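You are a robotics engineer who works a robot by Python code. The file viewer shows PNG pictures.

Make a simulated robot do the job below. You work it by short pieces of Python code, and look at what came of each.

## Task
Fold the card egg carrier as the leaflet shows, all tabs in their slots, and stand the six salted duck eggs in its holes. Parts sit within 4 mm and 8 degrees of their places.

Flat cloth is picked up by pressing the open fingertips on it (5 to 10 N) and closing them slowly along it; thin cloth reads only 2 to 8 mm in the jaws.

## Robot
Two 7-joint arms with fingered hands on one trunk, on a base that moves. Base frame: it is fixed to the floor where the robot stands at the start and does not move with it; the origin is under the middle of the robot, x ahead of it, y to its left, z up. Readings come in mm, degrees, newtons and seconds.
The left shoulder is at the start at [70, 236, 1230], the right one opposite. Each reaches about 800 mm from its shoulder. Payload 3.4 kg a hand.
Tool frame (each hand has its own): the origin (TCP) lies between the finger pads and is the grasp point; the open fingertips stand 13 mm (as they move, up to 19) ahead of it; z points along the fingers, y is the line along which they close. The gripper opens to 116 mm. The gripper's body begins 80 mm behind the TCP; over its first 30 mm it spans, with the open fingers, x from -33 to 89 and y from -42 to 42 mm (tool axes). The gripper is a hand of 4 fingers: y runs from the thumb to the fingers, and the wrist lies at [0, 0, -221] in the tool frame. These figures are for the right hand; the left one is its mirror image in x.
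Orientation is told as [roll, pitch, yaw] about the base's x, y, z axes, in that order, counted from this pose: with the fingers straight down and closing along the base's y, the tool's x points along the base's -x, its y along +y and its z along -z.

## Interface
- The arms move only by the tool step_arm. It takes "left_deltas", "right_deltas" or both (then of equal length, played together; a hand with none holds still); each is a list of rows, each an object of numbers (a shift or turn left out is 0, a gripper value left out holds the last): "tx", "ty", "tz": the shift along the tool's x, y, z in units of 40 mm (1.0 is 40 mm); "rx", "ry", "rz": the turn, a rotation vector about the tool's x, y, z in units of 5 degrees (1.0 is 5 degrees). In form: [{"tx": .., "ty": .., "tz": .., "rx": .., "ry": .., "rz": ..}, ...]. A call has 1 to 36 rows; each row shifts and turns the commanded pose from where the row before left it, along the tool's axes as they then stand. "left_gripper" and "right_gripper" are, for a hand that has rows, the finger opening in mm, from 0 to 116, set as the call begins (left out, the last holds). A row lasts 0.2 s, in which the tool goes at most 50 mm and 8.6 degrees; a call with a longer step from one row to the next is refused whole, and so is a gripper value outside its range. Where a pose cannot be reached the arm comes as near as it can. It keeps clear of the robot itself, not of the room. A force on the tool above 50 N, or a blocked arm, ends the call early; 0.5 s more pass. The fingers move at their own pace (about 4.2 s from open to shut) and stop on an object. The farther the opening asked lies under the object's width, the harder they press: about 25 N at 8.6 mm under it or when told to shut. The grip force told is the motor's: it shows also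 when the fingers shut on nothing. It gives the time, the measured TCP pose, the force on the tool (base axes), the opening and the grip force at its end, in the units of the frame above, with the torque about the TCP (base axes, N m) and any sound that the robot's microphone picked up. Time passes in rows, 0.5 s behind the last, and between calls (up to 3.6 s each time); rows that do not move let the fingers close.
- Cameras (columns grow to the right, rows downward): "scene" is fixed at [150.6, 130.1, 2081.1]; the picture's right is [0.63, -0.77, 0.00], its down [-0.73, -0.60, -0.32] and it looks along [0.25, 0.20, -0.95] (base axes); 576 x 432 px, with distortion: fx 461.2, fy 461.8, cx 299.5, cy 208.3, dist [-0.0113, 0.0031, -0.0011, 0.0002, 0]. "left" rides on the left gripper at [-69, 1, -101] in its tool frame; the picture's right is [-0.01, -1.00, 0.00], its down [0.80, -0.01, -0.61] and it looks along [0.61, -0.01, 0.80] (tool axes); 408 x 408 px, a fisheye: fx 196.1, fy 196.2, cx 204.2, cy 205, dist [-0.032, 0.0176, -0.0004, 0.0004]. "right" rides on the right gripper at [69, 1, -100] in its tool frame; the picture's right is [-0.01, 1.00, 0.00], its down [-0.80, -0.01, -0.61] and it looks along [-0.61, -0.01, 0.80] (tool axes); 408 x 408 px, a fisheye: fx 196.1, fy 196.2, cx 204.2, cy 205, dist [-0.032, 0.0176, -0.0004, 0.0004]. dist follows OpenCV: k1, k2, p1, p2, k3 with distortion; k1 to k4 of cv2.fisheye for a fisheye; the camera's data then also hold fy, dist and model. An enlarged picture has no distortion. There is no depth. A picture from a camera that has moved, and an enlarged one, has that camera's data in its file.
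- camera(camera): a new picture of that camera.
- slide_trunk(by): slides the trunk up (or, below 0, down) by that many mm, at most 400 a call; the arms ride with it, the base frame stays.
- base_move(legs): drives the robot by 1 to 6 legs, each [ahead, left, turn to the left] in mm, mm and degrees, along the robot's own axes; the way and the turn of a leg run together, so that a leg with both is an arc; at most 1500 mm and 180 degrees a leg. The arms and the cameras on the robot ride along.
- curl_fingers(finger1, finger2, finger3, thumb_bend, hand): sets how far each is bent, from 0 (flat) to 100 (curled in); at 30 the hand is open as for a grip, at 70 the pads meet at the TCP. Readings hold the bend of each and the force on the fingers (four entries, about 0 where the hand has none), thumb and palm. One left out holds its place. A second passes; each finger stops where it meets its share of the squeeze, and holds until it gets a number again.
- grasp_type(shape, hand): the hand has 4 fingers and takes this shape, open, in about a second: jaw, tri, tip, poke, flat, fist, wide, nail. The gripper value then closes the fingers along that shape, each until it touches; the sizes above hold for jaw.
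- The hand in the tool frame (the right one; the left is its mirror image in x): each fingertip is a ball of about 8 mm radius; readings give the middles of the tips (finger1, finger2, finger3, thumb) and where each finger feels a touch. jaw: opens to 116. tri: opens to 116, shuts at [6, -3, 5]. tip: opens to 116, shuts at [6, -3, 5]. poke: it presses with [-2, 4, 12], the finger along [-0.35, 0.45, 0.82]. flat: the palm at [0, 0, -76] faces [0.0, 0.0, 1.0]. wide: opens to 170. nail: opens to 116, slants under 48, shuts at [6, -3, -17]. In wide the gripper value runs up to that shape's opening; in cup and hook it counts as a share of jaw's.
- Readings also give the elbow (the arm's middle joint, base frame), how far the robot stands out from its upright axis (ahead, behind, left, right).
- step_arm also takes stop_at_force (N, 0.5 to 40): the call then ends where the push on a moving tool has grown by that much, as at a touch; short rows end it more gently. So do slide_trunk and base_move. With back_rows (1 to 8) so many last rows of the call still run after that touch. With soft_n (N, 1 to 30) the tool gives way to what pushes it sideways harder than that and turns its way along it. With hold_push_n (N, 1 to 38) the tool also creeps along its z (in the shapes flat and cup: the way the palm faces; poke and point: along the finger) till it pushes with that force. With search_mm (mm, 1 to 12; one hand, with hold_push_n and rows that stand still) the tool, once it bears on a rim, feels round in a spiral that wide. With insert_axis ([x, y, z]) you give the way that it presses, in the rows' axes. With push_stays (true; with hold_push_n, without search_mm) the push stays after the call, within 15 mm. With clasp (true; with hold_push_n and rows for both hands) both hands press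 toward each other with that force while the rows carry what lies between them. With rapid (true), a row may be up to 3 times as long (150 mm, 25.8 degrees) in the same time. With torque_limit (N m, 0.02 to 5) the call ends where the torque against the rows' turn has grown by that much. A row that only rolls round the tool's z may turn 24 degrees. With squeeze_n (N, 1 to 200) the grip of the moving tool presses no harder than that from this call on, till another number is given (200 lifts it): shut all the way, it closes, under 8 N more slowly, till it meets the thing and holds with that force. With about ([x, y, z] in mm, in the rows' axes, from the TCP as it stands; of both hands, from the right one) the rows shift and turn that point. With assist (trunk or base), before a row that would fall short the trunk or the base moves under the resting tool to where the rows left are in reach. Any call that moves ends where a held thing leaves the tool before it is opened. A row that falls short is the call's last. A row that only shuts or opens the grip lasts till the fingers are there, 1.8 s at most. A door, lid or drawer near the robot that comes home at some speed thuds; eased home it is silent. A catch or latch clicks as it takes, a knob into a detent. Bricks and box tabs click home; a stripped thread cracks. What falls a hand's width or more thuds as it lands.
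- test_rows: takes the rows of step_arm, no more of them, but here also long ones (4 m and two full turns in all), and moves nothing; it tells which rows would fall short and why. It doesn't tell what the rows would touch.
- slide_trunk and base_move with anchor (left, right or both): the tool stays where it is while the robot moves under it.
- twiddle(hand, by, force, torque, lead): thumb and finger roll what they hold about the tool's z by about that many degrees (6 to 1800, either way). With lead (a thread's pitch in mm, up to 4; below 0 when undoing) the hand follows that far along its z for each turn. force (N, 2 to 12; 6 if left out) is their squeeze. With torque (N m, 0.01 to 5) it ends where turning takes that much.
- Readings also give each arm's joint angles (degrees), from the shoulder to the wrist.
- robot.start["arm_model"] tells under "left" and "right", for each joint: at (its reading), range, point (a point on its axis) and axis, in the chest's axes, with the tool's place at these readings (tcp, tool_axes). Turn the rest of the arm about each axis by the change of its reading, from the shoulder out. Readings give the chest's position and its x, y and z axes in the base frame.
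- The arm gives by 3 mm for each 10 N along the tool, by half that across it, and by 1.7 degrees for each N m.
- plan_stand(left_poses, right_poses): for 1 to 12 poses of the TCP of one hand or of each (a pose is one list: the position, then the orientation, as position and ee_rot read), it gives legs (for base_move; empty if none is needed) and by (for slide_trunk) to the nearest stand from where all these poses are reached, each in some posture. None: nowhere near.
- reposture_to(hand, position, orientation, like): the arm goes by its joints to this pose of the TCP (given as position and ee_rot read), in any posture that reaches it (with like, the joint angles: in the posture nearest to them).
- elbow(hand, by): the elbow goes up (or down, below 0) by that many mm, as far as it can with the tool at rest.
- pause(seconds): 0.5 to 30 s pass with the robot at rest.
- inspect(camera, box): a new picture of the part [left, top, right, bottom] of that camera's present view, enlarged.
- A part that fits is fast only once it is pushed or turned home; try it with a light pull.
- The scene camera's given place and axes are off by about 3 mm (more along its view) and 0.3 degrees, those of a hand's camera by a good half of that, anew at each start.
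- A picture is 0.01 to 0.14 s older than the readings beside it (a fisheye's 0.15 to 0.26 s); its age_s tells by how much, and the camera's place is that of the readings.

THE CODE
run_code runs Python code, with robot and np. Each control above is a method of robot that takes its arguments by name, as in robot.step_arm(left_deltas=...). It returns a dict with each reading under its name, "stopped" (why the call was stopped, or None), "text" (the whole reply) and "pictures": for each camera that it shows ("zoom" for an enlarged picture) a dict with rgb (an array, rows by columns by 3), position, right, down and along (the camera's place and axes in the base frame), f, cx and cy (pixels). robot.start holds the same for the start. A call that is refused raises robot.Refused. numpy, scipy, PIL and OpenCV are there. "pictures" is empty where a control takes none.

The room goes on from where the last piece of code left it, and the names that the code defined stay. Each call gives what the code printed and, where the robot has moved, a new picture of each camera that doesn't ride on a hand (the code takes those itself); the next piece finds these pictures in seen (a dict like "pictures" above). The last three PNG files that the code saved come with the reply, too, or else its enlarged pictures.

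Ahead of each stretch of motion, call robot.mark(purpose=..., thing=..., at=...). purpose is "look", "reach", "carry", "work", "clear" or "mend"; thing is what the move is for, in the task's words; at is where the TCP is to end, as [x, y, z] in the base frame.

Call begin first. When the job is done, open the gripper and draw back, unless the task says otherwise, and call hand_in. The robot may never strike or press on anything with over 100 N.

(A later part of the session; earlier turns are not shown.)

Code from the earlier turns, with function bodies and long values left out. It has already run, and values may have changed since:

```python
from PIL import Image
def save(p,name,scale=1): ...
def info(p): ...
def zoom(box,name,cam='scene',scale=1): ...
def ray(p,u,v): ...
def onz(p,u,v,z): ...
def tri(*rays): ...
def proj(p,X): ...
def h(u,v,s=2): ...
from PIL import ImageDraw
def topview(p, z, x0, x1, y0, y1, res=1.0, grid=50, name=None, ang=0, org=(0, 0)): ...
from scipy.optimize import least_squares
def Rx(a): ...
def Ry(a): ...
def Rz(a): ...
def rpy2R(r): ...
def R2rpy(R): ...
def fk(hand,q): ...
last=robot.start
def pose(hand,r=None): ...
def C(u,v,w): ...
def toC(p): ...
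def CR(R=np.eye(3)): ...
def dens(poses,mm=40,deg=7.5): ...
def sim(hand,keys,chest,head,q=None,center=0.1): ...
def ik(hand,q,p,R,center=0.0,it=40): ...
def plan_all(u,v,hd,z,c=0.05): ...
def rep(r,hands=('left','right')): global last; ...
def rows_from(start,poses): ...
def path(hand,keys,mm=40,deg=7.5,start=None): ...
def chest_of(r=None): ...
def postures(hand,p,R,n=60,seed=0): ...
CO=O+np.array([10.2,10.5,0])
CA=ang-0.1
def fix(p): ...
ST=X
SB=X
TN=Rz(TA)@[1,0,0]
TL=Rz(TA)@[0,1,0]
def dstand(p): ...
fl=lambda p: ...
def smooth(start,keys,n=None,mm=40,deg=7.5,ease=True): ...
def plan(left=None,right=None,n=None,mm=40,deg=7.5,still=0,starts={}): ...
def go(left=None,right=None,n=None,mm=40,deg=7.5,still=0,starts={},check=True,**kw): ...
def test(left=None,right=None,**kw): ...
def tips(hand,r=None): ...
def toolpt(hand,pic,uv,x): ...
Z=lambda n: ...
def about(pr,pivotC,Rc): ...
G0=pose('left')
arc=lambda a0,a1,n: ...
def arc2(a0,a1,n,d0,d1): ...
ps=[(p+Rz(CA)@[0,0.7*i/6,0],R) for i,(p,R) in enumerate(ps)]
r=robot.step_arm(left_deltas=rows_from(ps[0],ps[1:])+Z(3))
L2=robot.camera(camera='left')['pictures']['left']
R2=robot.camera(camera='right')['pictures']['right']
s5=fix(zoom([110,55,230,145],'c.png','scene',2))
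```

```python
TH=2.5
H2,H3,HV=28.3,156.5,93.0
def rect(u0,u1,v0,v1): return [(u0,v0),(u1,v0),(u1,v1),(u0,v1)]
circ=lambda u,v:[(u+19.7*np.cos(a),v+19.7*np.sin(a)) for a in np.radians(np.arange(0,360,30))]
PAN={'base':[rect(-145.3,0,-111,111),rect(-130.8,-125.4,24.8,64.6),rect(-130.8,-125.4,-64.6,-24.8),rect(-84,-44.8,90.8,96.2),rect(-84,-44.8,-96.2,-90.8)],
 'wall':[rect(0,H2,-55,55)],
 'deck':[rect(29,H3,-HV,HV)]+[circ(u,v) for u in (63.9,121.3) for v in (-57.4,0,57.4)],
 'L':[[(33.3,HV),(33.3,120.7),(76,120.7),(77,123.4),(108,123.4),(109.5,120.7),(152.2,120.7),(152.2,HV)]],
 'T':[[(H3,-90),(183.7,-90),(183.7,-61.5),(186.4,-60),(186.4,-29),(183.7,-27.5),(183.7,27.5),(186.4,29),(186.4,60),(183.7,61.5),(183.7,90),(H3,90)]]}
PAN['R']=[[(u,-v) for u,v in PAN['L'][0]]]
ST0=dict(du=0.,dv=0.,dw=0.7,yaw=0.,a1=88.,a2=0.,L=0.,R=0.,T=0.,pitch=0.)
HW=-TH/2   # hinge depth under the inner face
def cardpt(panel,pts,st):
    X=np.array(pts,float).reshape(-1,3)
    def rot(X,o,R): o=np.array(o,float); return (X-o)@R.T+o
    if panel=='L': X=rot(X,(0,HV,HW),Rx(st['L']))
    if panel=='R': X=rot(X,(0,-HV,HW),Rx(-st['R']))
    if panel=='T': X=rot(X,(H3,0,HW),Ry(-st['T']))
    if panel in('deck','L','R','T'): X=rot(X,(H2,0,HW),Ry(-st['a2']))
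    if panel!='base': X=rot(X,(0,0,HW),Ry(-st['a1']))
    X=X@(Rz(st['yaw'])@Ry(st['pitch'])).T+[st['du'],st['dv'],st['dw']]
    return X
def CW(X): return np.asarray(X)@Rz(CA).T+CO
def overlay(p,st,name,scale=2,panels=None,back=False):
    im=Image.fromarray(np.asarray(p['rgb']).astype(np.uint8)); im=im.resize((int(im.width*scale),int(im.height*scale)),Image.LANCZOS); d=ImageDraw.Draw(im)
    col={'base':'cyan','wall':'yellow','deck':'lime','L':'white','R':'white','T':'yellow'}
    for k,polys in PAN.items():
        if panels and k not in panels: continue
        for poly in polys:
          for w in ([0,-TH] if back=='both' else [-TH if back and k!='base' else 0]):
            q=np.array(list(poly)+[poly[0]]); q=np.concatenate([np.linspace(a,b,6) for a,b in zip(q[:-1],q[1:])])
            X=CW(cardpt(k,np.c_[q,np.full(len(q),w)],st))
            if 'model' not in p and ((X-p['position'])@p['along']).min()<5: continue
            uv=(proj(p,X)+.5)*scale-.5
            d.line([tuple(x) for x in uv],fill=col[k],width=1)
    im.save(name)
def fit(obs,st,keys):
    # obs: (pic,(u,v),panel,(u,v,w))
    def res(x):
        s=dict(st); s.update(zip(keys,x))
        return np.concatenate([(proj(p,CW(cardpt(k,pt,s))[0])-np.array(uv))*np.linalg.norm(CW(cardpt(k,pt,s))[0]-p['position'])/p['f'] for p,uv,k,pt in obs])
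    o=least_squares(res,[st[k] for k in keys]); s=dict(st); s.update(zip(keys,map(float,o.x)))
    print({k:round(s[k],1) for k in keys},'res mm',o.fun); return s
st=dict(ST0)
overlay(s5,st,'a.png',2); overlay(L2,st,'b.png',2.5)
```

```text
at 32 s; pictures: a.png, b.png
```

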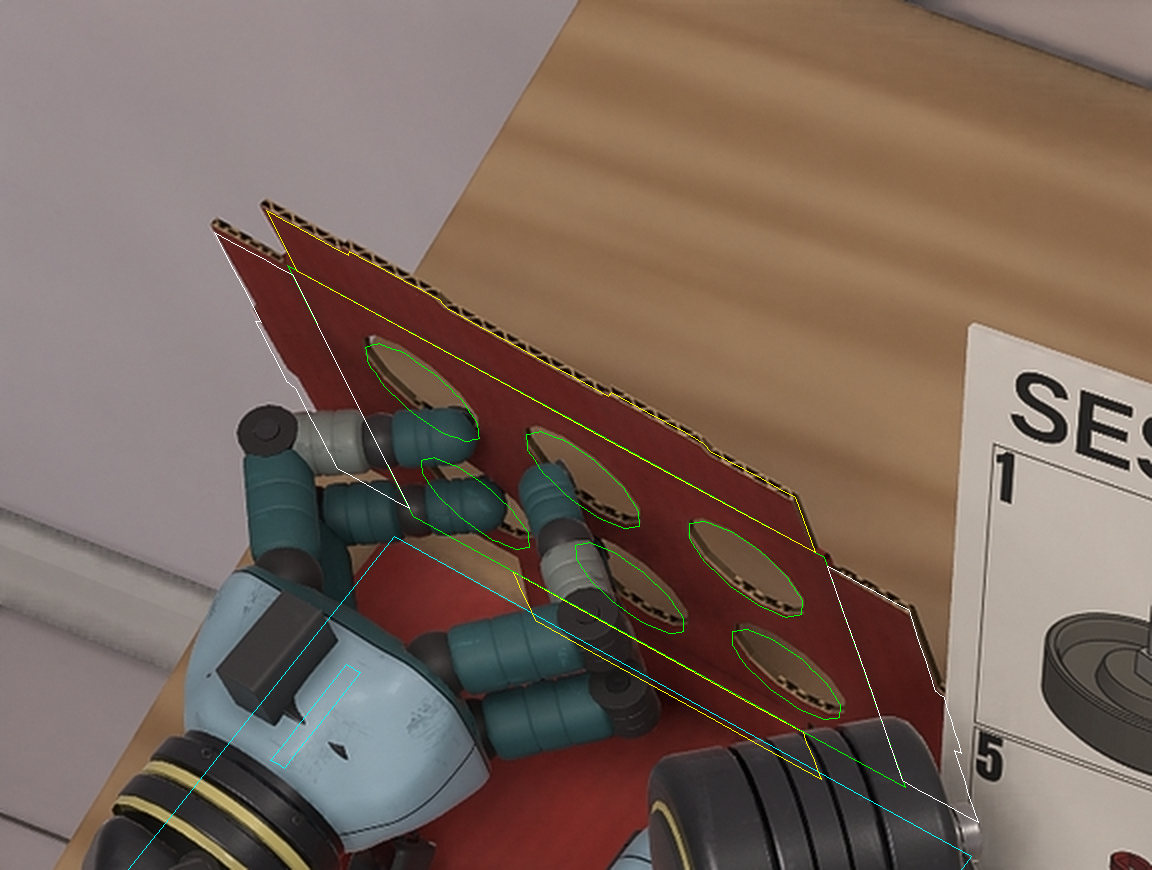

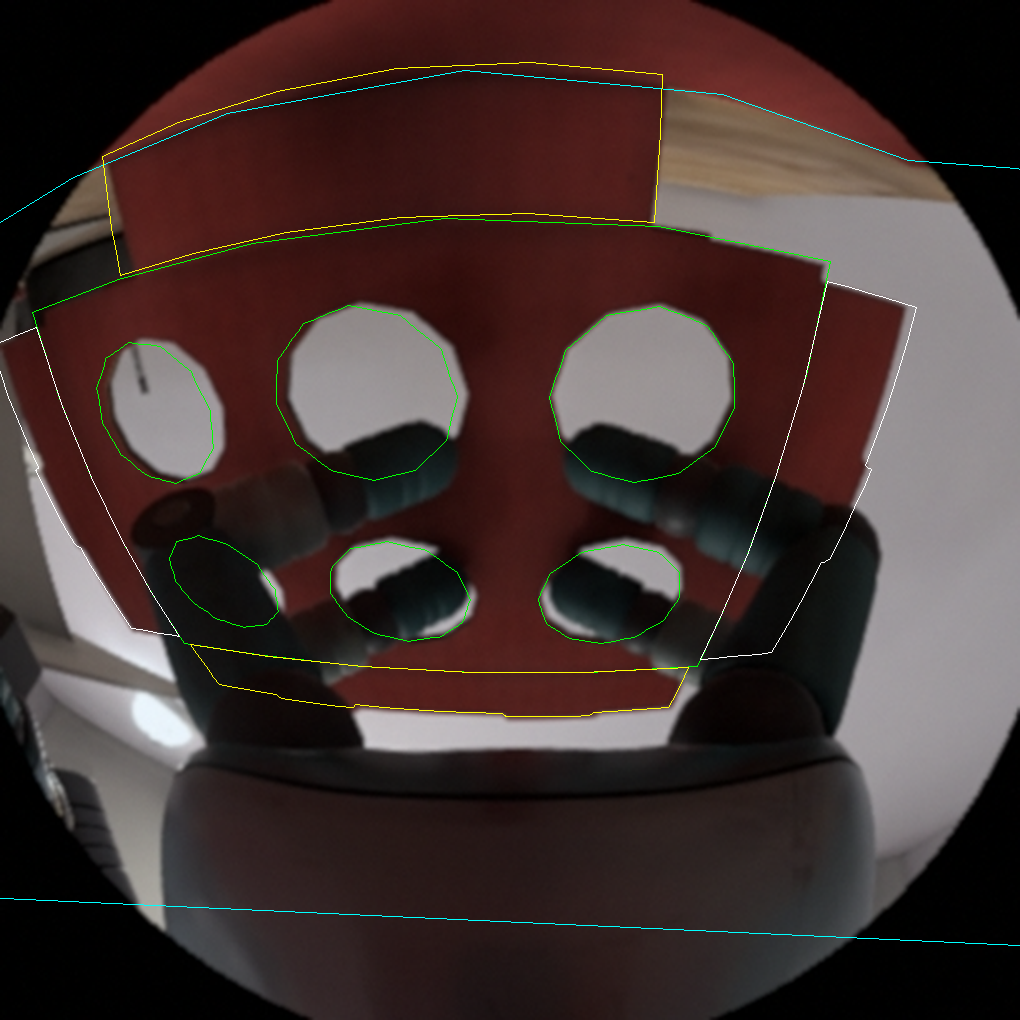

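```python
st.update(du=2.0,dv=0.8)
def finger_spheres(t):
    x,y,z=t; s=np.sign(y) if abs(y)>1 else 1
    return t
def hand_spheres(hand,p,R,g=None,tp=None):
    if tp is None: tp=[[19,g/2+8,5],[-19,g/2+8,5],[-19,-g/2-8,5],[19,-g/2-8,5]]; tp=[[t[0]*(1 if hand=='right' else -1),t[1],t[2]] for t in tp]
    S=[];names=[]
    for i,t in enumerate(tp):
        sg=1 if i<2 else -1; t=np.array(t,float); root=np.array([np.sign(t[0])*19,28*sg,-80]); d=t-root; L=min(np.linalg.norm(d),94.9); e=d/np.linalg.norm(d)
        a=(45**2-50**2+L*L)/(2*L); b=np.sqrt(max(45**2-a*a,0)); nrm=np.array([0,e[2],-e[1]])*sg; k=root+a*e+b*nrm
        for s in np.linspace(0,1,12): S.append(np.r_[t+(k-t)*s,8+2.5*s**2]);names.append(f'f{i}'+('tip' if s==0 else 'd'))
        for s in np.linspace(0,1,7): S.append(np.r_[k+(root-k)*s,11]);names.append(f'f{i}p')
    m=1 if hand=='right' else -1
    for x in (-18,0,18):
        for y in (-27,0,27):
            for z in (-92,-110): S.append([x,y,z,16]);names.append('body')
    for z in (-135,-160,-185): S.append([0,0,z,39]);names.append('neck')
    S.append([0,0,-221,58]);names.append('wrist')
    S.append([71*m,0,-103,19]);names.append('cam');S.append([48*m,0,-110,12]);names.append('cam')
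    for z in (-102,-122): S.append([-42*m,0,z,15]);names.append('box')
    S=np.array(S,float); W=S[:,:3]@R.T+p
    return W,S[:,3],names
RECT={'base':(-145.3,0,-111,111),'wall':(0,H2,-55,55),'deck':(29,H3,-HV,HV),'L':(33.3,152.2,HV,121),'R':(33.3,152.2,-121,-HV),'T':(H3,185,-90,90)}
def panel_frame(k,st):
    X=CW(cardpt(k,[[0,0,0],[1,0,0],[0,1,0],[0,0,1]],st)); return X[0],(X[1:]-X[0]).T
def clear(hand,p,R,st,g=None,tp=None,other=True,lim=12):
    W,rad,names=hand_spheres(hand,p,R,g,tp); out={}
    def put(k,d): i=np.argmin(d); out[k]=(round(float(d[i]),1),names[i])
    for k,(u0,u1,v0,v1) in RECT.items():
        o,A=panel_frame(k,st); X=(W-o)@A
        put(k,np.linalg.norm(X-np.clip(X,[u0,v0,-TH],[u1,v1,0]),axis=1)-rad)
    put('stand',np.array([dstand(w) for w in W])-rad-2)
    q=W-np.array([228,930,0]); ins=((q@TN)>-rad*0.7)&((q@TL)<rad*0.7)
    put('table',np.where(ins,W[:,2]-850.3-rad,999))
    put('roomwall',455-(q@TN)-rad)
    if other is not None:
        oh='left' if hand=='right' else 'right'
        W2,r2,_=hand_spheres(oh,*pose(oh),tp=last[oh+'_fingertips']) if other is True else hand_spheres(oh,*other)
        put('other',(np.linalg.norm(W[:,None]-W2[None],axis=2)-r2[None]).min(1)-rad)
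    return {k:v for k,v in out.items() if v[0]<(lim if k in RECT else 3*lim)}
def tip_pose(ptC,R,tip): return (C(*ptC)-R@np.array(tip,float),R)
gR=80; thumb=[19,-48,5]
RR_=CR(Rz(-30))
def flapR_pt(a,s,ul=140,off=0): return cardpt('R',[ul,-HV-s,-TH-8-off],{**st,'R':a})[0]
for a,s in [(0,25),(30,22),(60,19),(95,16.5),(115,16.5)]:
    p,R=tip_pose(flapR_pt(a,s),RR_,thumb); print(a,flapR_pt(a,s),toC(p),clear('right',p,R,{**st,'R':a},gR))
start=tip_pose(flapR_pt(0,25,off=5),RR_,thumb)
keys=[(C(-95,-88,110),CR(Rx(22))),(C(-65,-80,215),CR(Rz(-12)@Rx(8))),(start[0]+[0,0,70]+Rz(CA)@[-8,2,0],RR_),(start[0]+[0,0,35],RR_),start]
ps=smooth(pose('right'),keys,None,mm=28)
for i,(p,R) in enumerate(ps):
    g=min(gR,(i+1)*0.2*27.6); print(i,toC(p),round(g),clear('right',p,R,st,g))
test(right=keys+[tip_pose(flapR_pt(110,16),RR_,thumb)])
```

```text
0 [  16.1 -117.2  139. ] [ 56.6 -85.1 144. ] {'R': (-1.6, 'f3d'), 'stand': (14.4, 'body')}
30 [   3.9 -115.9  139.5] [ 44.4 -83.8 144.5] {'R': (-0.5, 'f3d'), 'stand': (9.5, 'body')}
60 [  -4.9 -109.7  139.8] [ 35.5 -77.6 144.8] {'R': (0.0, 'f3tip'), 'stand': (13.6, 'f2p')}
95 [ -10.3 -100.   140. ] [ 30.1 -67.9 145. ] {'deck': (9.8, 'f3tip'), 'R': (0.0, 'f3tip'), 'stand': (15.8, 'f2p')}
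115 [-12.  -93.6 140. ] [ 28.5 -61.5 145. ] {'deck': (9.7, 'f3tip'), 'R': (-0.0, 'f3tip'), 'stand': (20.1, 'f2p'), 'other': (35.7, 'f0tip')}
0 [-93.5 -81.   38.1] 6 {'stand': (9.6, 'body'), 'table': (22.7, 'f3tip'), 'other': (30.3, 'f1p')}
1 [-94.5 -85.1  64.9] 11 {'stand': (10.5, 'f2p'), 'other': (32.3, 'f1p')}
2 [-94.9 -87.5  91.9] 17 {'stand': (15.6, 'f2p')}
3 [-94.7 -87.9 119. ] 22 {'stand': (27.5, 'f2p')}
4 [-91.8 -86.8 145.9] 28 {}
5 [-86.6 -85.  172.5] 33 {}
6 [-78.6 -82.7 198.3] 39 {}
7 [-63.  -79.8 215. ] 44 {}
8 [-36.  -79.3 214.9] 50 {'stand': (33.6, 'f2tip')}
9 [ -8.9 -79.9 214.8] 55 {'stand': (17.0, 'f2d')}
10 [ 18.2 -80.9 214.6] 61 {'stand': (1.6, 'f2d')}
11 [ 45.3 -82.3 214.2] 66 {'stand': (-10.5, 'f2p')}
12 [ 59.6 -84.5 198. ] 72 {'stand': (5.6, 'f2p')}
13 [ 61.6 -85.1 171. ] 77 {'R': (11.6, 'f3tip'), 'stand': (9.4, 'f3p')}
14 [ 61.6 -85.1 143.9] 80 {'R': (3.4, 'f3d'), 'stand': (16.9, 'f3p')}
[12] every row is in reach
at 32 s; pictures: scene
```

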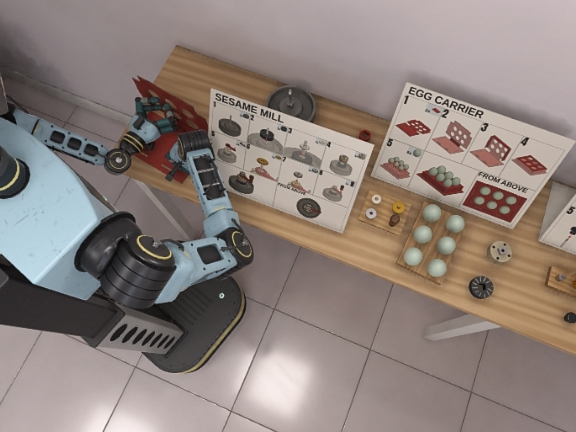

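```python
def dstand_v(W):
    e1=(ST-SB); L=np.linalg.norm(e1); e1=e1/L; d=np.asarray(W)-SB
    a=np.clip(d@e1,0,L); b=np.clip(-(d@TL),0,425)
    return np.linalg.norm(d-a[...,None]*e1+b[...,None]*TL,axis=-1)
res=[]
for g in (60,80,100):
  for yaw in (-25,-35,-50,-65):
    for tx in (0,-5,-10):
      for ty in (0,-10,10):
       for ul in (140,128):
        R=CR(Ry(ty)@Rx(tx)@Rz(yaw)); m=99;mc=99;pen=0
        for a,s in [(0,25),(30,22),(60,19),(110,16.5)]:
            p,_=tip_pose(flapR_pt(a,s,ul),R,[19,-g/2-8,5]); c_=clear('right',p,R,{**st,'R':a},g,other=None,lim=15)
            m=min(m,c_.get('stand',(45,))[0]); mc=min([mc]+[c_[k][0] for k in ('T','deck') if k in c_]); pen=min(pen,c_['R'][0])
        res.append((m,mc,pen,g,yaw,tx,ty,ul))
res=[x for x in res if x[1]>2.5]; res.sort(reverse=True)
for x in res[:15]: print(x)
```

```text
(29.0, 3.2, -2.6, 100, -25, -10, 0, 140)
(25.4, 6.2, -1.6, 100, -25, -5, 0, 140)
(23.4, 2.8, -1.4, 100, -25, 0, 0, 128)
(22.6, 2.8, -2.6, 100, -35, -10, 0, 140)
(22.3, 4.0, -0.9, 80, -35, -10, 10, 140)
(22.3, 3.6, -0.9, 80, -25, -10, 10, 140)
(22.1, 4.1, -3.8, 100, -25, -10, -10, 140)
(21.1, 8.6, -0.6, 100, -25, 0, 0, 140)
(20.3, 7.2, -1.5, 80, -25, -10, 0, 140)
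(20.3, 4.5, -5.0, 100, -25, 0, -10, 128)
(20.0, 6.0, -1.5, 100, -35, -5, 0, 140)
(19.1, 2.7, -1.2, 100, -35, 0, 0, 128)
(19.0, 7.8, -3.1, 100, -25, -5, -10, 140)
(18.6, 5.4, -2.8, 80, -25, -5, 0, 128)
(18.5, 4.6, 0, 80, -35, -5, 10, 140)
at 32 s; pictures: none, as the robot has not moved
```

```python
gR=100; thumb=[19,-58,5]; RR_=CR(Rx(-3)@Rz(-25))
start=tip_pose(flapR_pt(0,25,off=5),RR_,thumb); sC=toC(start[0]); print(sC)
keys=[(C(-96,-74,90),CR(Rx(22))),(C(-85,-62,185),CR(Rx(12))),(C(-40,-45,215),CR(Rz(-8)@Rx(3))),(C(45,-35,212),CR(Rx(-3)@Rz(-20))),(C(66,-45,180),RR_),(start[0],RR_)]
ps=smooth(pose('right'),keys,19,mm=28)
for i,(p,R) in enumerate(ps):
    g=min(gR,(i+1)*0.2*27.6); print(i,toC(p),round(g),clear('right',p,R,st,g), {k:v for k,v in clear('right',p,R,st,min(100,g*1.6+10)).items() if v[0]<10})
test(right=keys)
```

```text
[ 62.9 -72.5 141.5]
0 [-94.  -75.   33.1] 6 {'stand': (11.6, 'body'), 'table': (17.7, 'f3tip'), 'other': (25.6, 'f1p')} {}
1 [-95.3 -74.6  54.6] 11 {'stand': (19.4, 'f2p'), 'other': (26.0, 'f1p')} {}
2 [-95.9 -74.2  76.1] 17 {'stand': (21.3, 'f2p'), 'other': (25.5, 'f1p')} {}
3 [-95.9 -73.8  97.7] 22 {'stand': (26.3, 'f2p'), 'other': (27.8, 'f1d')} {}
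4 [-95.  -72.4 119.2] 28 {'stand': (34.0, 'f2p'), 'other': (27.3, 'f1tip')} {}
5 [-93.1 -70.2 140.5] 33 {'other': (31.0, 'f1tip')} {}
6 [-90.2 -67.1 161.7] 39 {} {}
7 [-85.8 -62.7 182.3] 44 {} {}
8 [-74.5 -56.5 199.1] 50 {} {}
9 [-57.4 -50.  210.4] 55 {} {}
10 [-37.3 -44.4 215. ] 61 {} {}
11 [-16.2 -40.1 214.8] 66 {} {}
12 [  5.1 -36.7 214.3] 72 {} {}
13 [ 26.5 -34.6 213.4] 77 {} {}
14 [ 47.8 -35.5 211.1] 83 {} {}
15 [ 61.3 -40.4 195.4] 88 {'T': (8.0, 'f3tip')} {'T': (6.3, 'f3tip')}
16 [ 66.  -46.7 175.7] 94 {'T': (7.6, 'f3d')} {'T': (6.7, 'f3d')}
17 [ 64.8 -58.1 157.5] 99 {'deck': (9.9, 'f3tip'), 'R': (7.0, 'f3tip'), 'T': (8.8, 'f3d')} {'deck': (9.9, 'f3tip'), 'R': (6.9, 'f3tip'), 'T': (8.8, 'f3d')}
18 [ 62.9 -72.5 141.5] 100 {'R': (4.6, 'f3d'), 'stand': (27.6, 'f3p')} {'R': (4.6, 'f3d')}
[11] right hand would fall short: row 9 (row 9: the arm would meet the robot's body; short by 33.0 mm and 6.0 degrees; the last pose is in reach with the trunk moved by -50.0 mm; with assist the robot looks for a place from which the rows are in reach)
at 32 s; pictures: scene
```

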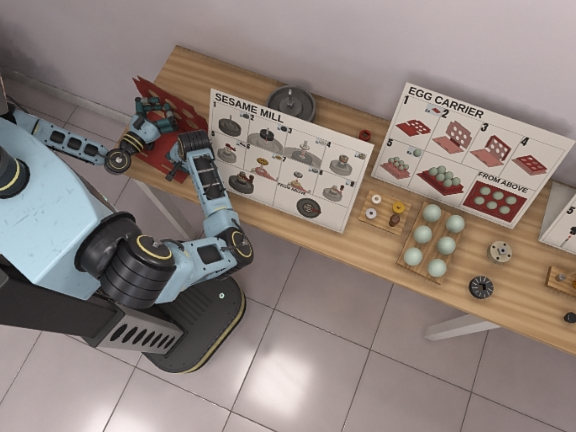

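```python
RR_=CR(Rx(-1)@Rz(-25))
start=tip_pose(flapR_pt(0,25,off=5),RR_,thumb)
keys=[(C(-96,-74,90),CR(Rx(22))),(C(-85,-62,185),CR(Rx(16))),(C(-40,-48,220),CR(Rx(12)@Rz(-8))),(C(45,-42,220),CR(Rx(10)@Rz(-20))),(C(66,-50,183),CR(Rx(5)@Rz(-25))),(start[0],RR_)]
ps=smooth(pose('right'),keys,19,mm=28)
for i,(p,R) in enumerate(ps):
    g=min(gR,(i+1)*0.2*27.6); print(i,toC(p),round(g),clear('right',p,R,st,g), {k:v for k,v in clear('right',p,R,st,min(100,g*1.6+10)).items() if v[0]<10})
fold=[tip_pose(flapR_pt(a,s),RR_,thumb) for a,s in [(0,25),(30,22),(60,19),(95,16.5),(115,16.5)]]
print(robot.test_rows(right_deltas=rows_from(pose('right'),ps+fold))['text'])
```

```text
0 [-94.  -75.   33.3] 6 {'stand': (11.7, 'body'), 'table': (17.9, 'f3tip'), 'other': (25.6, 'f1p')} {}
1 [-95.3 -74.6  55. ] 11 {'stand': (19.5, 'f2p'), 'other': (25.9, 'f1p')} {}
2 [-95.9 -74.2  76.8] 17 {'stand': (21.5, 'f2p'), 'other': (25.7, 'f1p')} {}
3 [-95.9 -73.7  98.6] 22 {'stand': (26.5, 'f2p'), 'other': (28.0, 'f1d')} {}
4 [-94.8 -72.2 120.3] 28 {'stand': (33.8, 'f2p'), 'other': (27.4, 'f1tip')} {}
5 [-92.8 -69.8 141.8] 33 {'other': (31.9, 'f1tip')} {}
6 [-89.8 -66.5 163.2] 39 {} {}
7 [-85.3 -62.2 184. ] 44 {} {}
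8 [-74.  -57.  201.7] 50 {} {}
9 [-57.3 -51.9 214.6] 55 {} {}
10 [-37.  -47.5 220. ] 61 {} {}
11 [-15.4 -44.5 220. ] 66 {} {}
12 [  6.3 -42.3 220. ] 72 {'stand': (27.1, 'f2p')} {}
13 [ 28.  -41.2 220. ] 77 {'stand': (22.5, 'f2p')} {}
14 [ 49.4 -42.8 218.4] 83 {'stand': (22.6, 'f2p')} {}
15 [ 61.5 -46.5 201. ] 88 {'T': (7.5, 'f3tip'), 'stand': (29.3, 'f2p')} {'T': (5.4, 'f3tip')}
16 [ 65.9 -50.7 180.3] 94 {'T': (8.0, 'f3d'), 'stand': (35.2, 'f3p')} {'T': (7.8, 'f3d')}
17 [ 64.7 -59.9 160.7] 99 {'deck': (10.6, 'f3tip'), 'R': (6.8, 'f3tip'), 'T': (11.3, 'f3d'), 'stand': (31.7, 'f3p')} {'R': (6.7, 'f3tip')}
18 [ 62.9 -72.6 143.1] 100 {'R': (4.6, 'f3d'), 'stand': (26.1, 'f3p')} {'R': (4.6, 'f3d')}
right hand would fall short: row 19 (row 19: the arm would meet the robot's body; short by 22.0 mm and 3.0 degrees; another posture of the arm reaches the last pose; with assist the robot looks for a place from which the rows are in reach)
right fingertips at the last pose, as now bent (base frame): [[477.0, 812.0, 987.0], [513.0, 800.0, 987.0], [511.0, 791.0, 990.0], [474.0, 803.0, 989.0]]
at 32 s; pictures: scene
```

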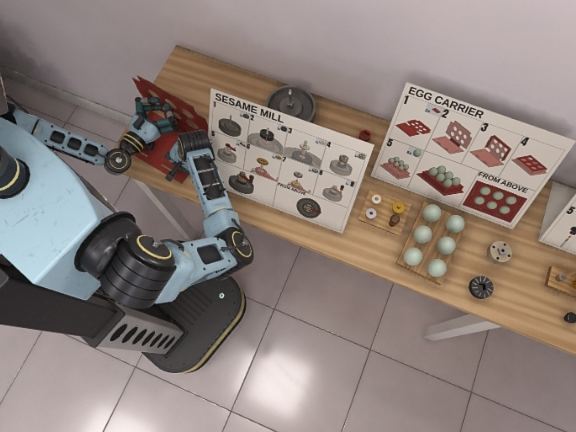

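```python
robot.mark(purpose='reach',thing='right flap of the card egg carrier',at=fl(start[0]))
pl,Rl=pose('left')
r=go(left=[(pl,Rl)],right=[(C(-95,-74,90),CR(Rx(22))),(C(-80,-62,185),CR(Rx(16))),(C(-40,-48,220),CR(Rx(10)@Rz(-8)))],mm=30,squeeze_n=18,right_gripper=100)
r=robot.base_move(legs=[[29,36,20]],anchor='both'); rep(r); print(r['robot x, y, heading'],r['chest position'])
s5=fix(zoom([110,60,250,190],'c.png','scene',2)); overlay(s5,st,'c.png')
L2=robot.camera(camera='left')['pictures']['left']; save(L2,'a.png',2.5)
```

```text
t 34.2 stopped: None
left C [14.6 29.5 93.3] base [466.9 873.4 945.3] rpyC [ -5.1  88.  174.2] F_C [1.5 0.2 3.8] M [-0.13, 0.05, -0.03] grip 18.8 17.8 ff [17.2, 22.0, 17.8, 0.1, 22.0, 0.0] q [5.7, 41.8, -71.1, 96.5, -76.9, -73.2, 31.1]
right C [-39.  -49.2 214.9] base [ 425.4  787.7 1066.9] rpyC [ 9.8  1.7 -7.7] F_C [0.7 1.1 0.8] M [-0.02, 0.0, 0.0] grip 99.9 0.1 ff [0.0, 0.1, 0.0, 0.1, 0.1, 0.0] q [50.7, -6.3, -60.6, 84.6, 48.6, -103.5, -18.0]
  * left_touch [[-13.7, 18.1, -8.4], [13.7, 15.3, -8.4], [12.8, -15.3, -9.1], [-13.8, -15.8, -7.2]]
  * left joints allow a turn about the tool's z of [210.0, -140.0]
  * right joints allow a turn about the tool's z of [80.0, -160.0]
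t 37.7 stopped: None
left C [14.1 29.4 92.7] base [466.4 873.2 944.7] rpyC [ -6.2  88.2 173.4] F_C [-0.5  1.   4. ] M [-0.12, 0.13, -0.01] grip 18.8 18.2 ff [20.4, 23.4, 20.8, 0.0, 23.5, 0.1] q [13.7, 22.5, -78.8, 85.6, -81.9, -61.0, 24.9]
right C [-39.8 -51.4 214.7] base [ 424.9  785.4 1066.7] rpyC [ 9.8  1.4 -8.1] F_C [-0.1 -0.4  0.3] M [-0.01, 0.01, 0.01] grip 99.9 0.1 ff [0.0, 0.0, 0.0, 0.0, 0.0, 0.0] q [35.8, 23.7, -47.6, 119.4, 51.0, -110.1, -3.8]
  * left_touch [[-13.4, 16.8, -8.3], [13.9, 15.7, -7.8], [14.1, -15.2, -8.5], [-13.0, -15.4, -9.6]]
[46.9, 700.5, 20.3] [52.7, 701.8, 1349.7]
at 38 s; pictures: scene, c.png, a.png
```

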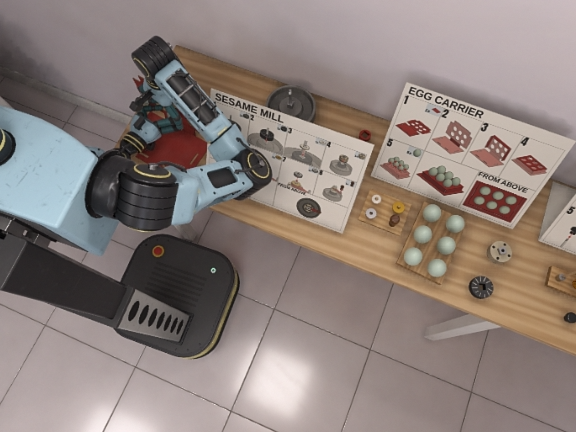

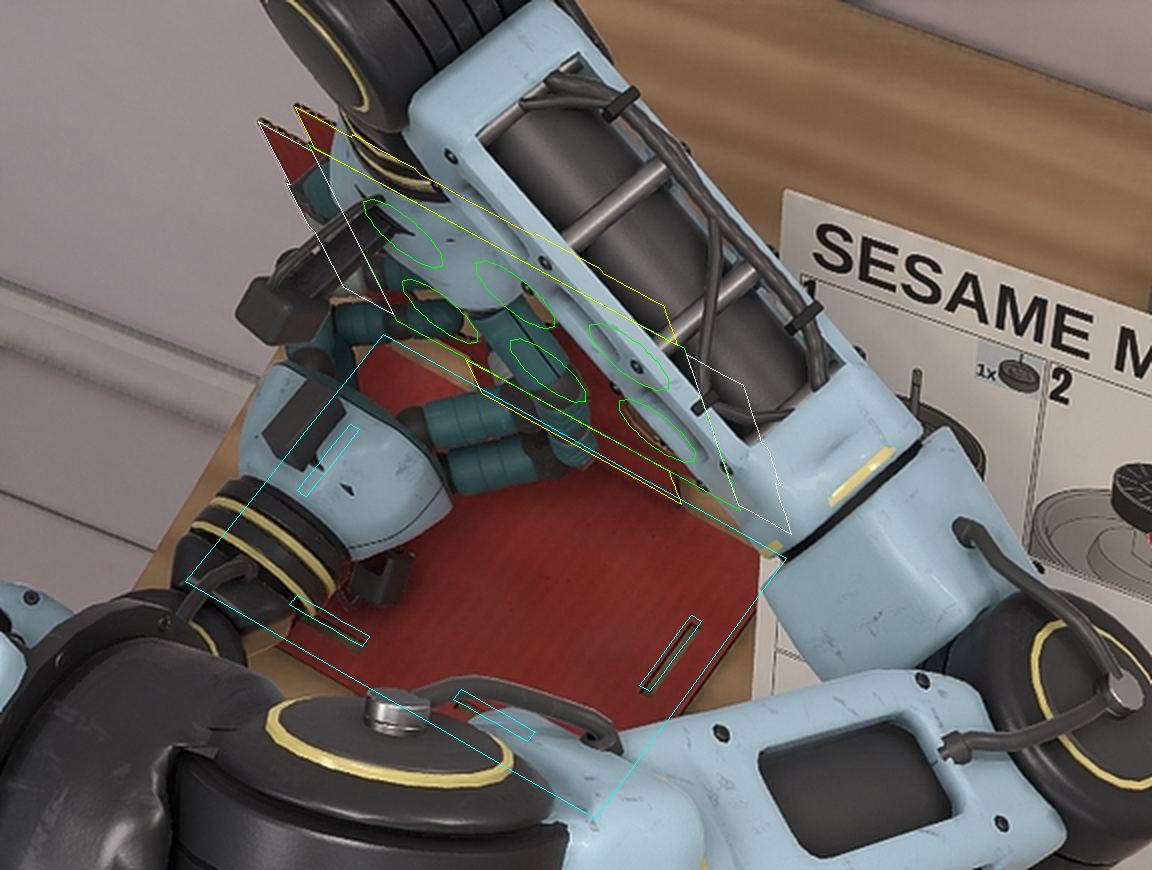

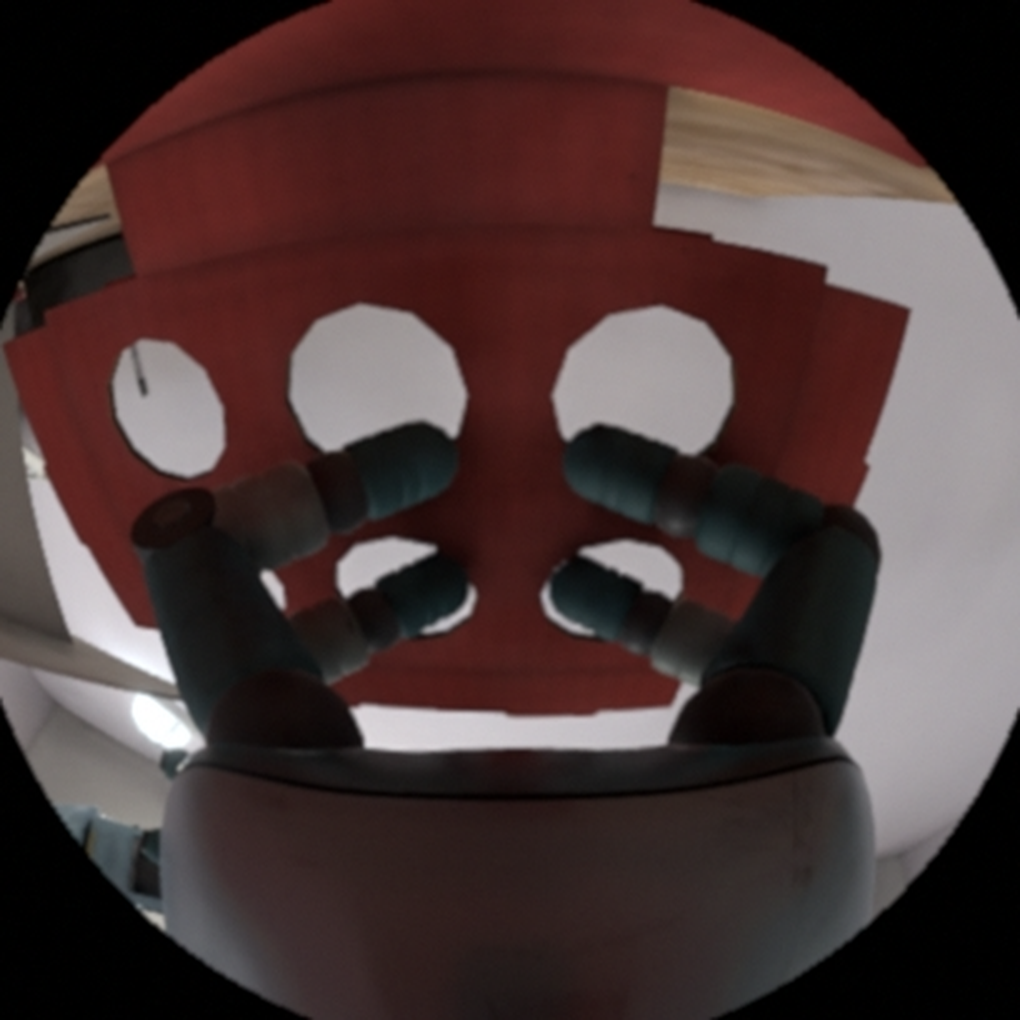

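```python
print('elbow',toC(last['right_elbow']),last['right_fingertips'])
thumb=last['right_fingertips'][3]
RR_=CR(Rx(-3)@Rz(-25))
start=tip_pose(flapR_pt(0,24,off=5),RR_,thumb)
keys=[(C(45,-38,220),CR(Rx(2)@Rz(-20))),(C(67,-48,183),CR(Rx(-2)@Rz(-25))),(start[0],RR_)]
for i,(p,R) in enumerate(smooth(pose('right'),keys,None,mm=24)): print(i,toC(p),clear('right',p,R,st,tp=last['right_fingertips']))
r=go(right=keys,mm=24); print(tips('right'),toC(r['right_elbow']))
R2=robot.camera(camera='right')['pictures']['right']; overlay(R2,st,'b.png',2.5,panels=['deck','R','T','L'],back='both')
s5=fix(zoom([110,55,230,145],'c.png','scene',2))
```

```text
elbow [-123.1 -351.2  300.3] [[19.2, 57.2, 4.6], [-18.9, 57.3, 4.1], [-19.0, -57.7, 4.0], [19.1, -58.0, 5.3]]
0 [-18.2 -45.2 217.3] {'stand': (34.8, 'f2d')}
1 [  3.8 -40.3 219. ] {'stand': (31.0, 'f2p')}
2 [ 26.3 -37.4 219.9] {'stand': (28.3, 'f2p')}
3 [ 48.6 -38.7 219. ] {'stand': (28.7, 'f2p')}
4 [ 62.1 -43.4 201.7] {'T': (9.4, 'f3tip'), 'stand': (31.6, 'f2p')}
5 [ 66.9 -48.7 180.5] {'T': (7.9, 'f3d')}
6 [ 65.3 -58.5 160.3] {'deck': (10.5, 'f3tip'), 'R': (7.9, 'f3tip'), 'T': (9.8, 'f3d')}
7 [ 62.9 -71.5 141.8] {'R': (4.7, 'f3d'), 'stand': (28.8, 'f3p')}
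t 40.5 stopped: None
right C [ 62.6 -72.7 142.3] base [529.3 779.4 994.3] rpyC [ -2.7  -1.4 -24.9] F_C [-0.6 -0.6 -0.7] M [0.01, 0.01, 0.02] grip 99.9 0.0 ff [0.1, 0.1, 0.0, 0.0, 0.0, 0.0] q [52.0, 22.7, -64.2, 88.2, 53.5, -99.1, 2.2]
  * left_touch [[-13.8, 17.0, -7.9], [14.1, 16.2, -8.1], [14.2, -15.1, -8.7], [-14.3, -16.0, -7.8]]
  * right joints allow a turn about the tool's z of [200.0, -180.0]
[[  69.3  -13.   134.5]
 [ 103.9  -29.   136. ]
 [  55.4 -133.1  141.5]
 [  20.8 -117.4  139.3]] [ -80.4 -330.5  348.8]
at 40 s; pictures: scene, b.png, c.png
```

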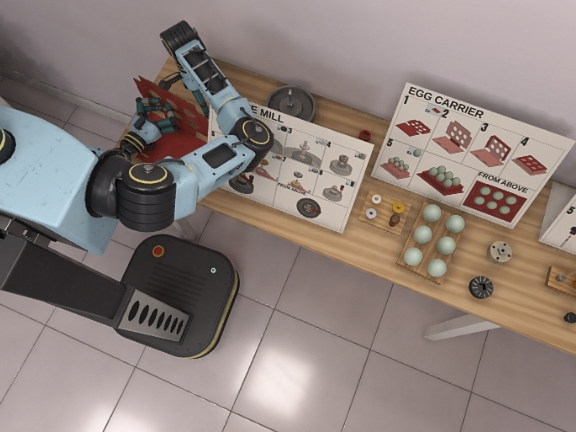

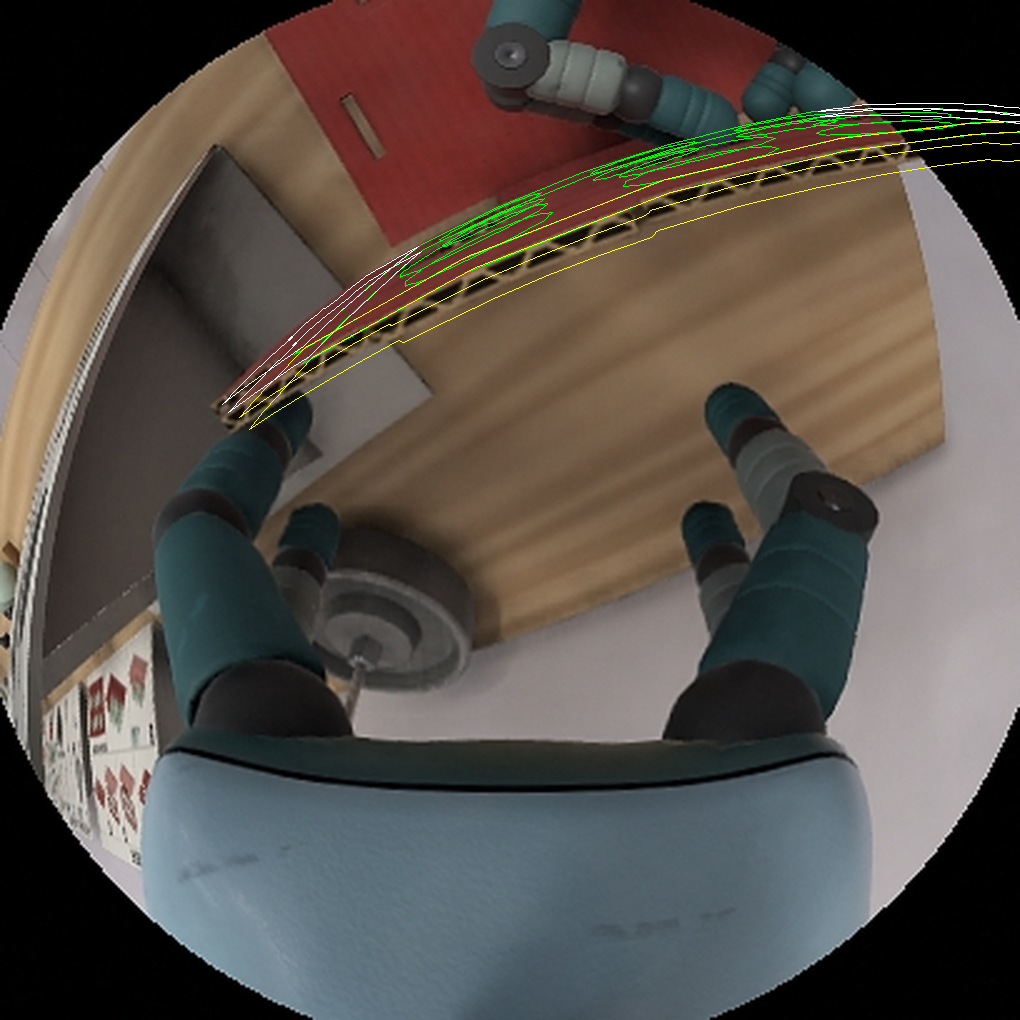

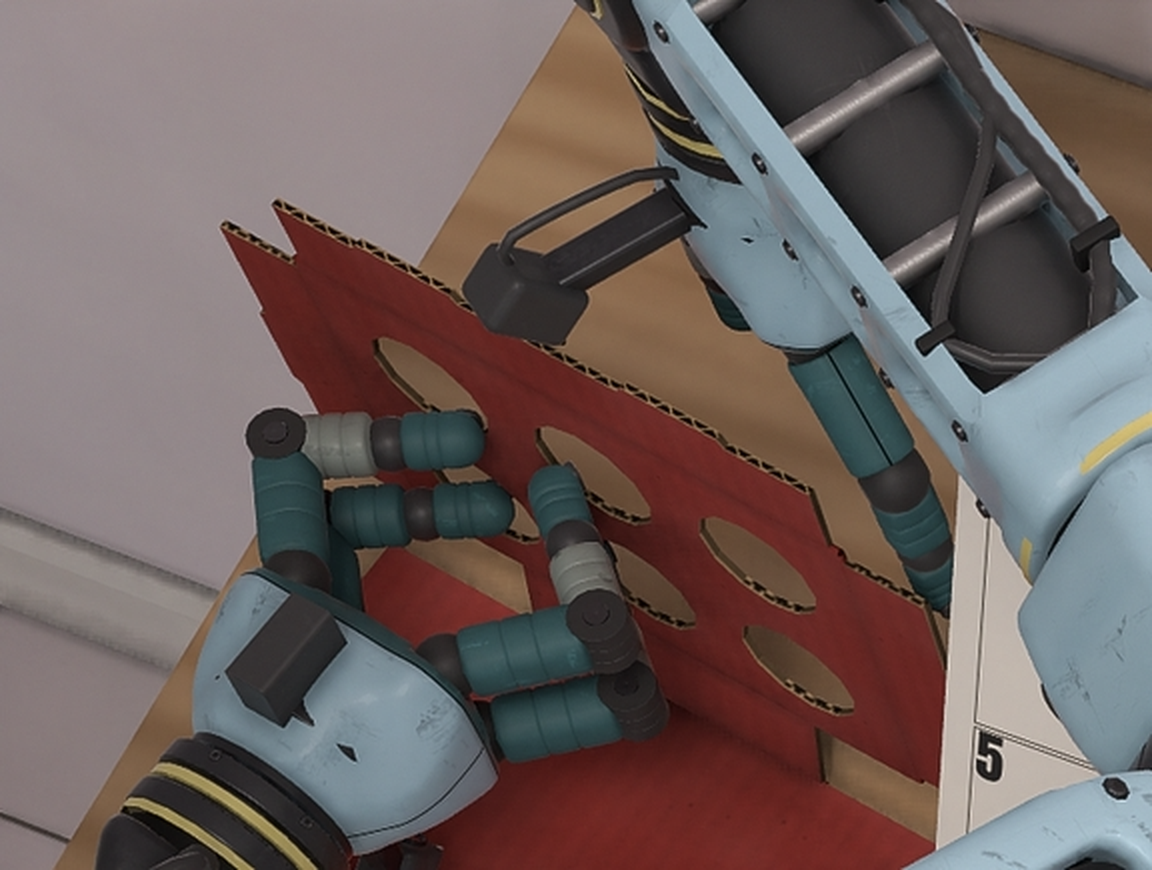

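```python
print(toC(pose('left')[0]))
def run(hand,poses,still=2,start=None,**kw):
    rows=rows_from(start or pose(hand),poses)+Z(still)
    t=robot.test_rows(**{hand+'_deltas':rows})
    if 'every row is in reach' not in t['text']: print('NOT MOVED',t['text']); raise RuntimeError('reach')
    r=robot.step_arm(**{hand+'_deltas':rows},**kw); rep(r); return r
robot.mark(purpose='work',thing='fold the right flap of the card egg carrier',at=fl(tip_pose(flapR_pt(95,17),RR_,thumb)[0]))
r=run('right',[tip_pose(flapR_pt(a,s),RR_,thumb) for a,s in [(0,24.5),(12,24),(25,23),(38,22),(50,21)]],still=3)
print(tips('right')[3],flapR_pt(50,21))
R2=robot.camera(camera='right')['pictures']['right']; save(R2,'b.png',2.5)
s5=fix(zoom([110,55,230,145],'c.png','scene',2))
```

```text
[13.6 26.8 93.4]
t 42.6 stopped: None
left C [12.4 25.7 92.2] base [465.3 869.3 944.2] rpyC [ -7.8  87.7 171.6] F_C [-2.2  0.3  3.2] M [0.03, 0.11, -0.16] grip 18.8 17.9 ff [22.1, 22.6, 22.8, 0.0, 20.5, 0.0] q [13.7, 22.7, -78.9, 85.8, -81.8, -60.7, 24.8]
right C [ 40.4 -66.3 143.1] base [506.5 782.4 995.1] rpyC [ -2.5  -1.4 -24.8] F_C [ 0.9 -0.5  1.3] M [0.0, 0.02, 0.09] grip 99.0 0.0 ff [0.0, 0.0, 0.0, 0.0, 1.7, 0.1] q [50.5, 22.9, -64.7, 92.6, 53.0, -100.3, 5.6]
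  * left_mean force [-2.81, -0.19, 3.35]
  * left_touch [[-14.1, 16.0, -10.9], [13.4, 14.8, -10.1], [13.7, -15.6, -8.1], [-13.7, -16.9, -7.5]]
  * right_mean force [1.64, -0.82, -0.66]
  * right_touch [None, None, None, [25.7, -60.4, -2.5]]
  * right joints allow a turn about the tool's z of [180.0, -180.0]
[  -1.1 -111.7  141.4] [  -3.2 -112.8  139.7]
at 43 s; pictures: scene, b.png, c.png
```

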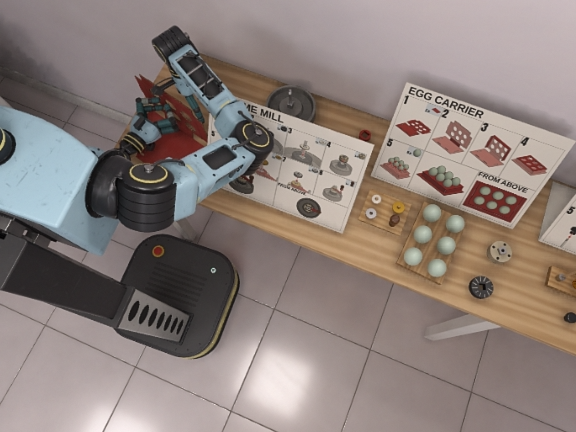

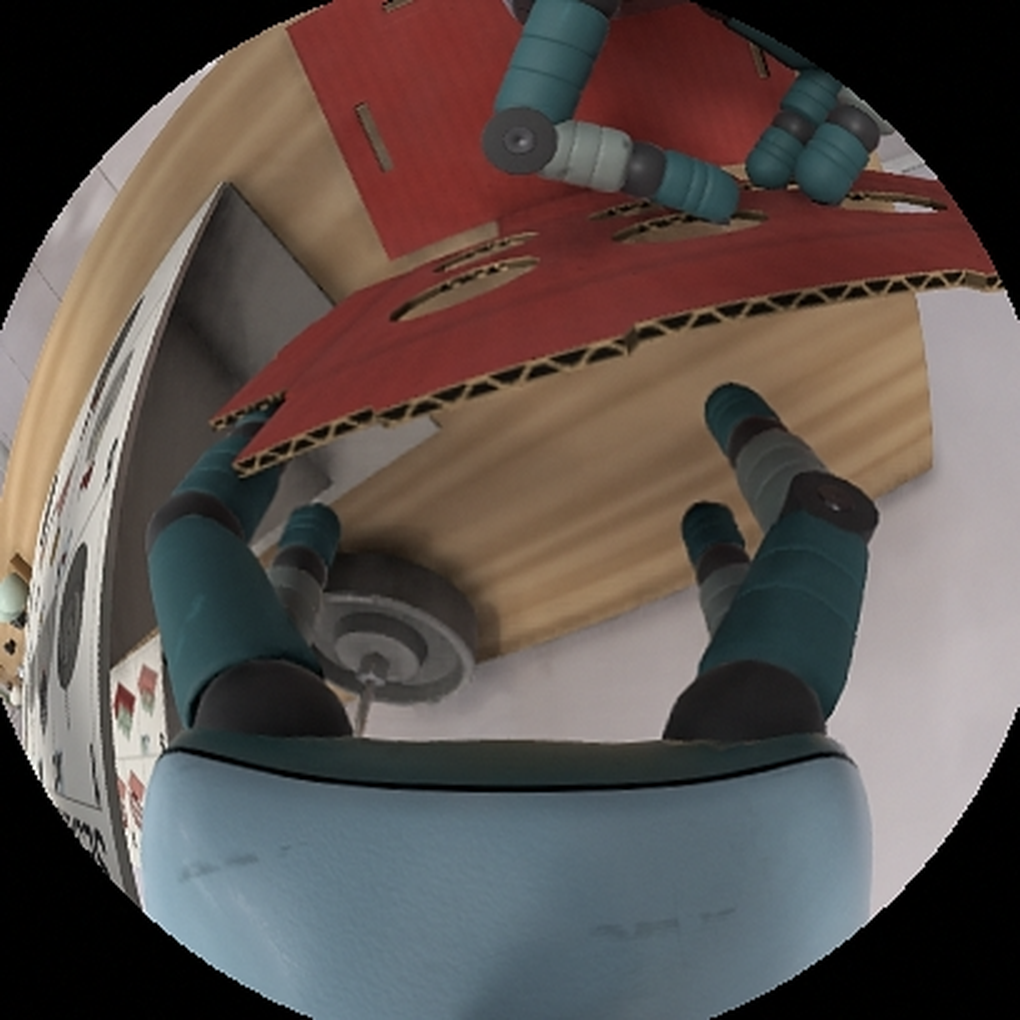

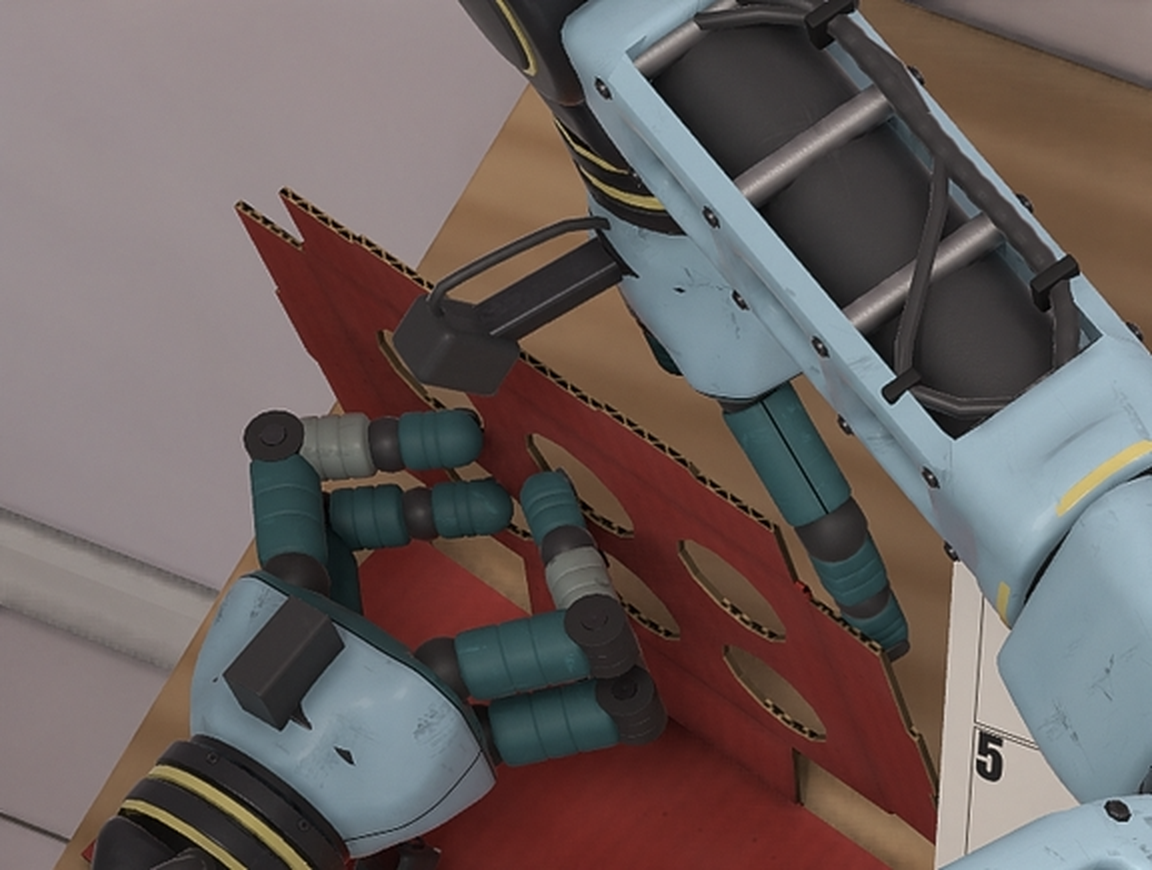

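```python
ob=[(s5,h(236,208),'L',(152.2,120.7,0)),(s5,h(281,194),'T',(183.7,90,0)),(s5,h(772,530),'T',(183.7,-90,0)),(s5,h(881,652),'R',(152.2,-120.7,0)),
 (R2,h(210,421,2.5),'R',(152.2,-120.7,0)),(R2,h(234,462,2.5),'T',(183.7,-90,0)),(R2,h(388,259,2.5),'base',(0,-111,0)),(R2,h(358,106,2.5),'base',(-84,-96.2,0))]
st1=fit(ob,st,['du','dv','yaw','a1','R'])
overlay(R2,st1,'a.png',2.5,panels=['deck','R','T','L']); overlay(s5,st1,'b.png')
z=zoom([60,120,150,210],'c.png','right',2.5)
print(last['left_fingertips'])
```

```text
{'du': -7.8, 'dv': 0.4, 'yaw': -6.4, 'a1': 86.6, 'R': -2.0} res mm [ 0.8  1.   1.1  0.5 -1.1  1.4 -1.8  1.2  1.4  1.6  1.1  0.9  1.8  0.8 -1.1 -1.1]
[[-19.2, 17.6, -18.5], [19.0, 17.0, -18.0], [19.1, -17.7, -16.0], [-19.3, -18.9, -15.8]]
at 43 s; pictures: a.png, b.png, c.png
```

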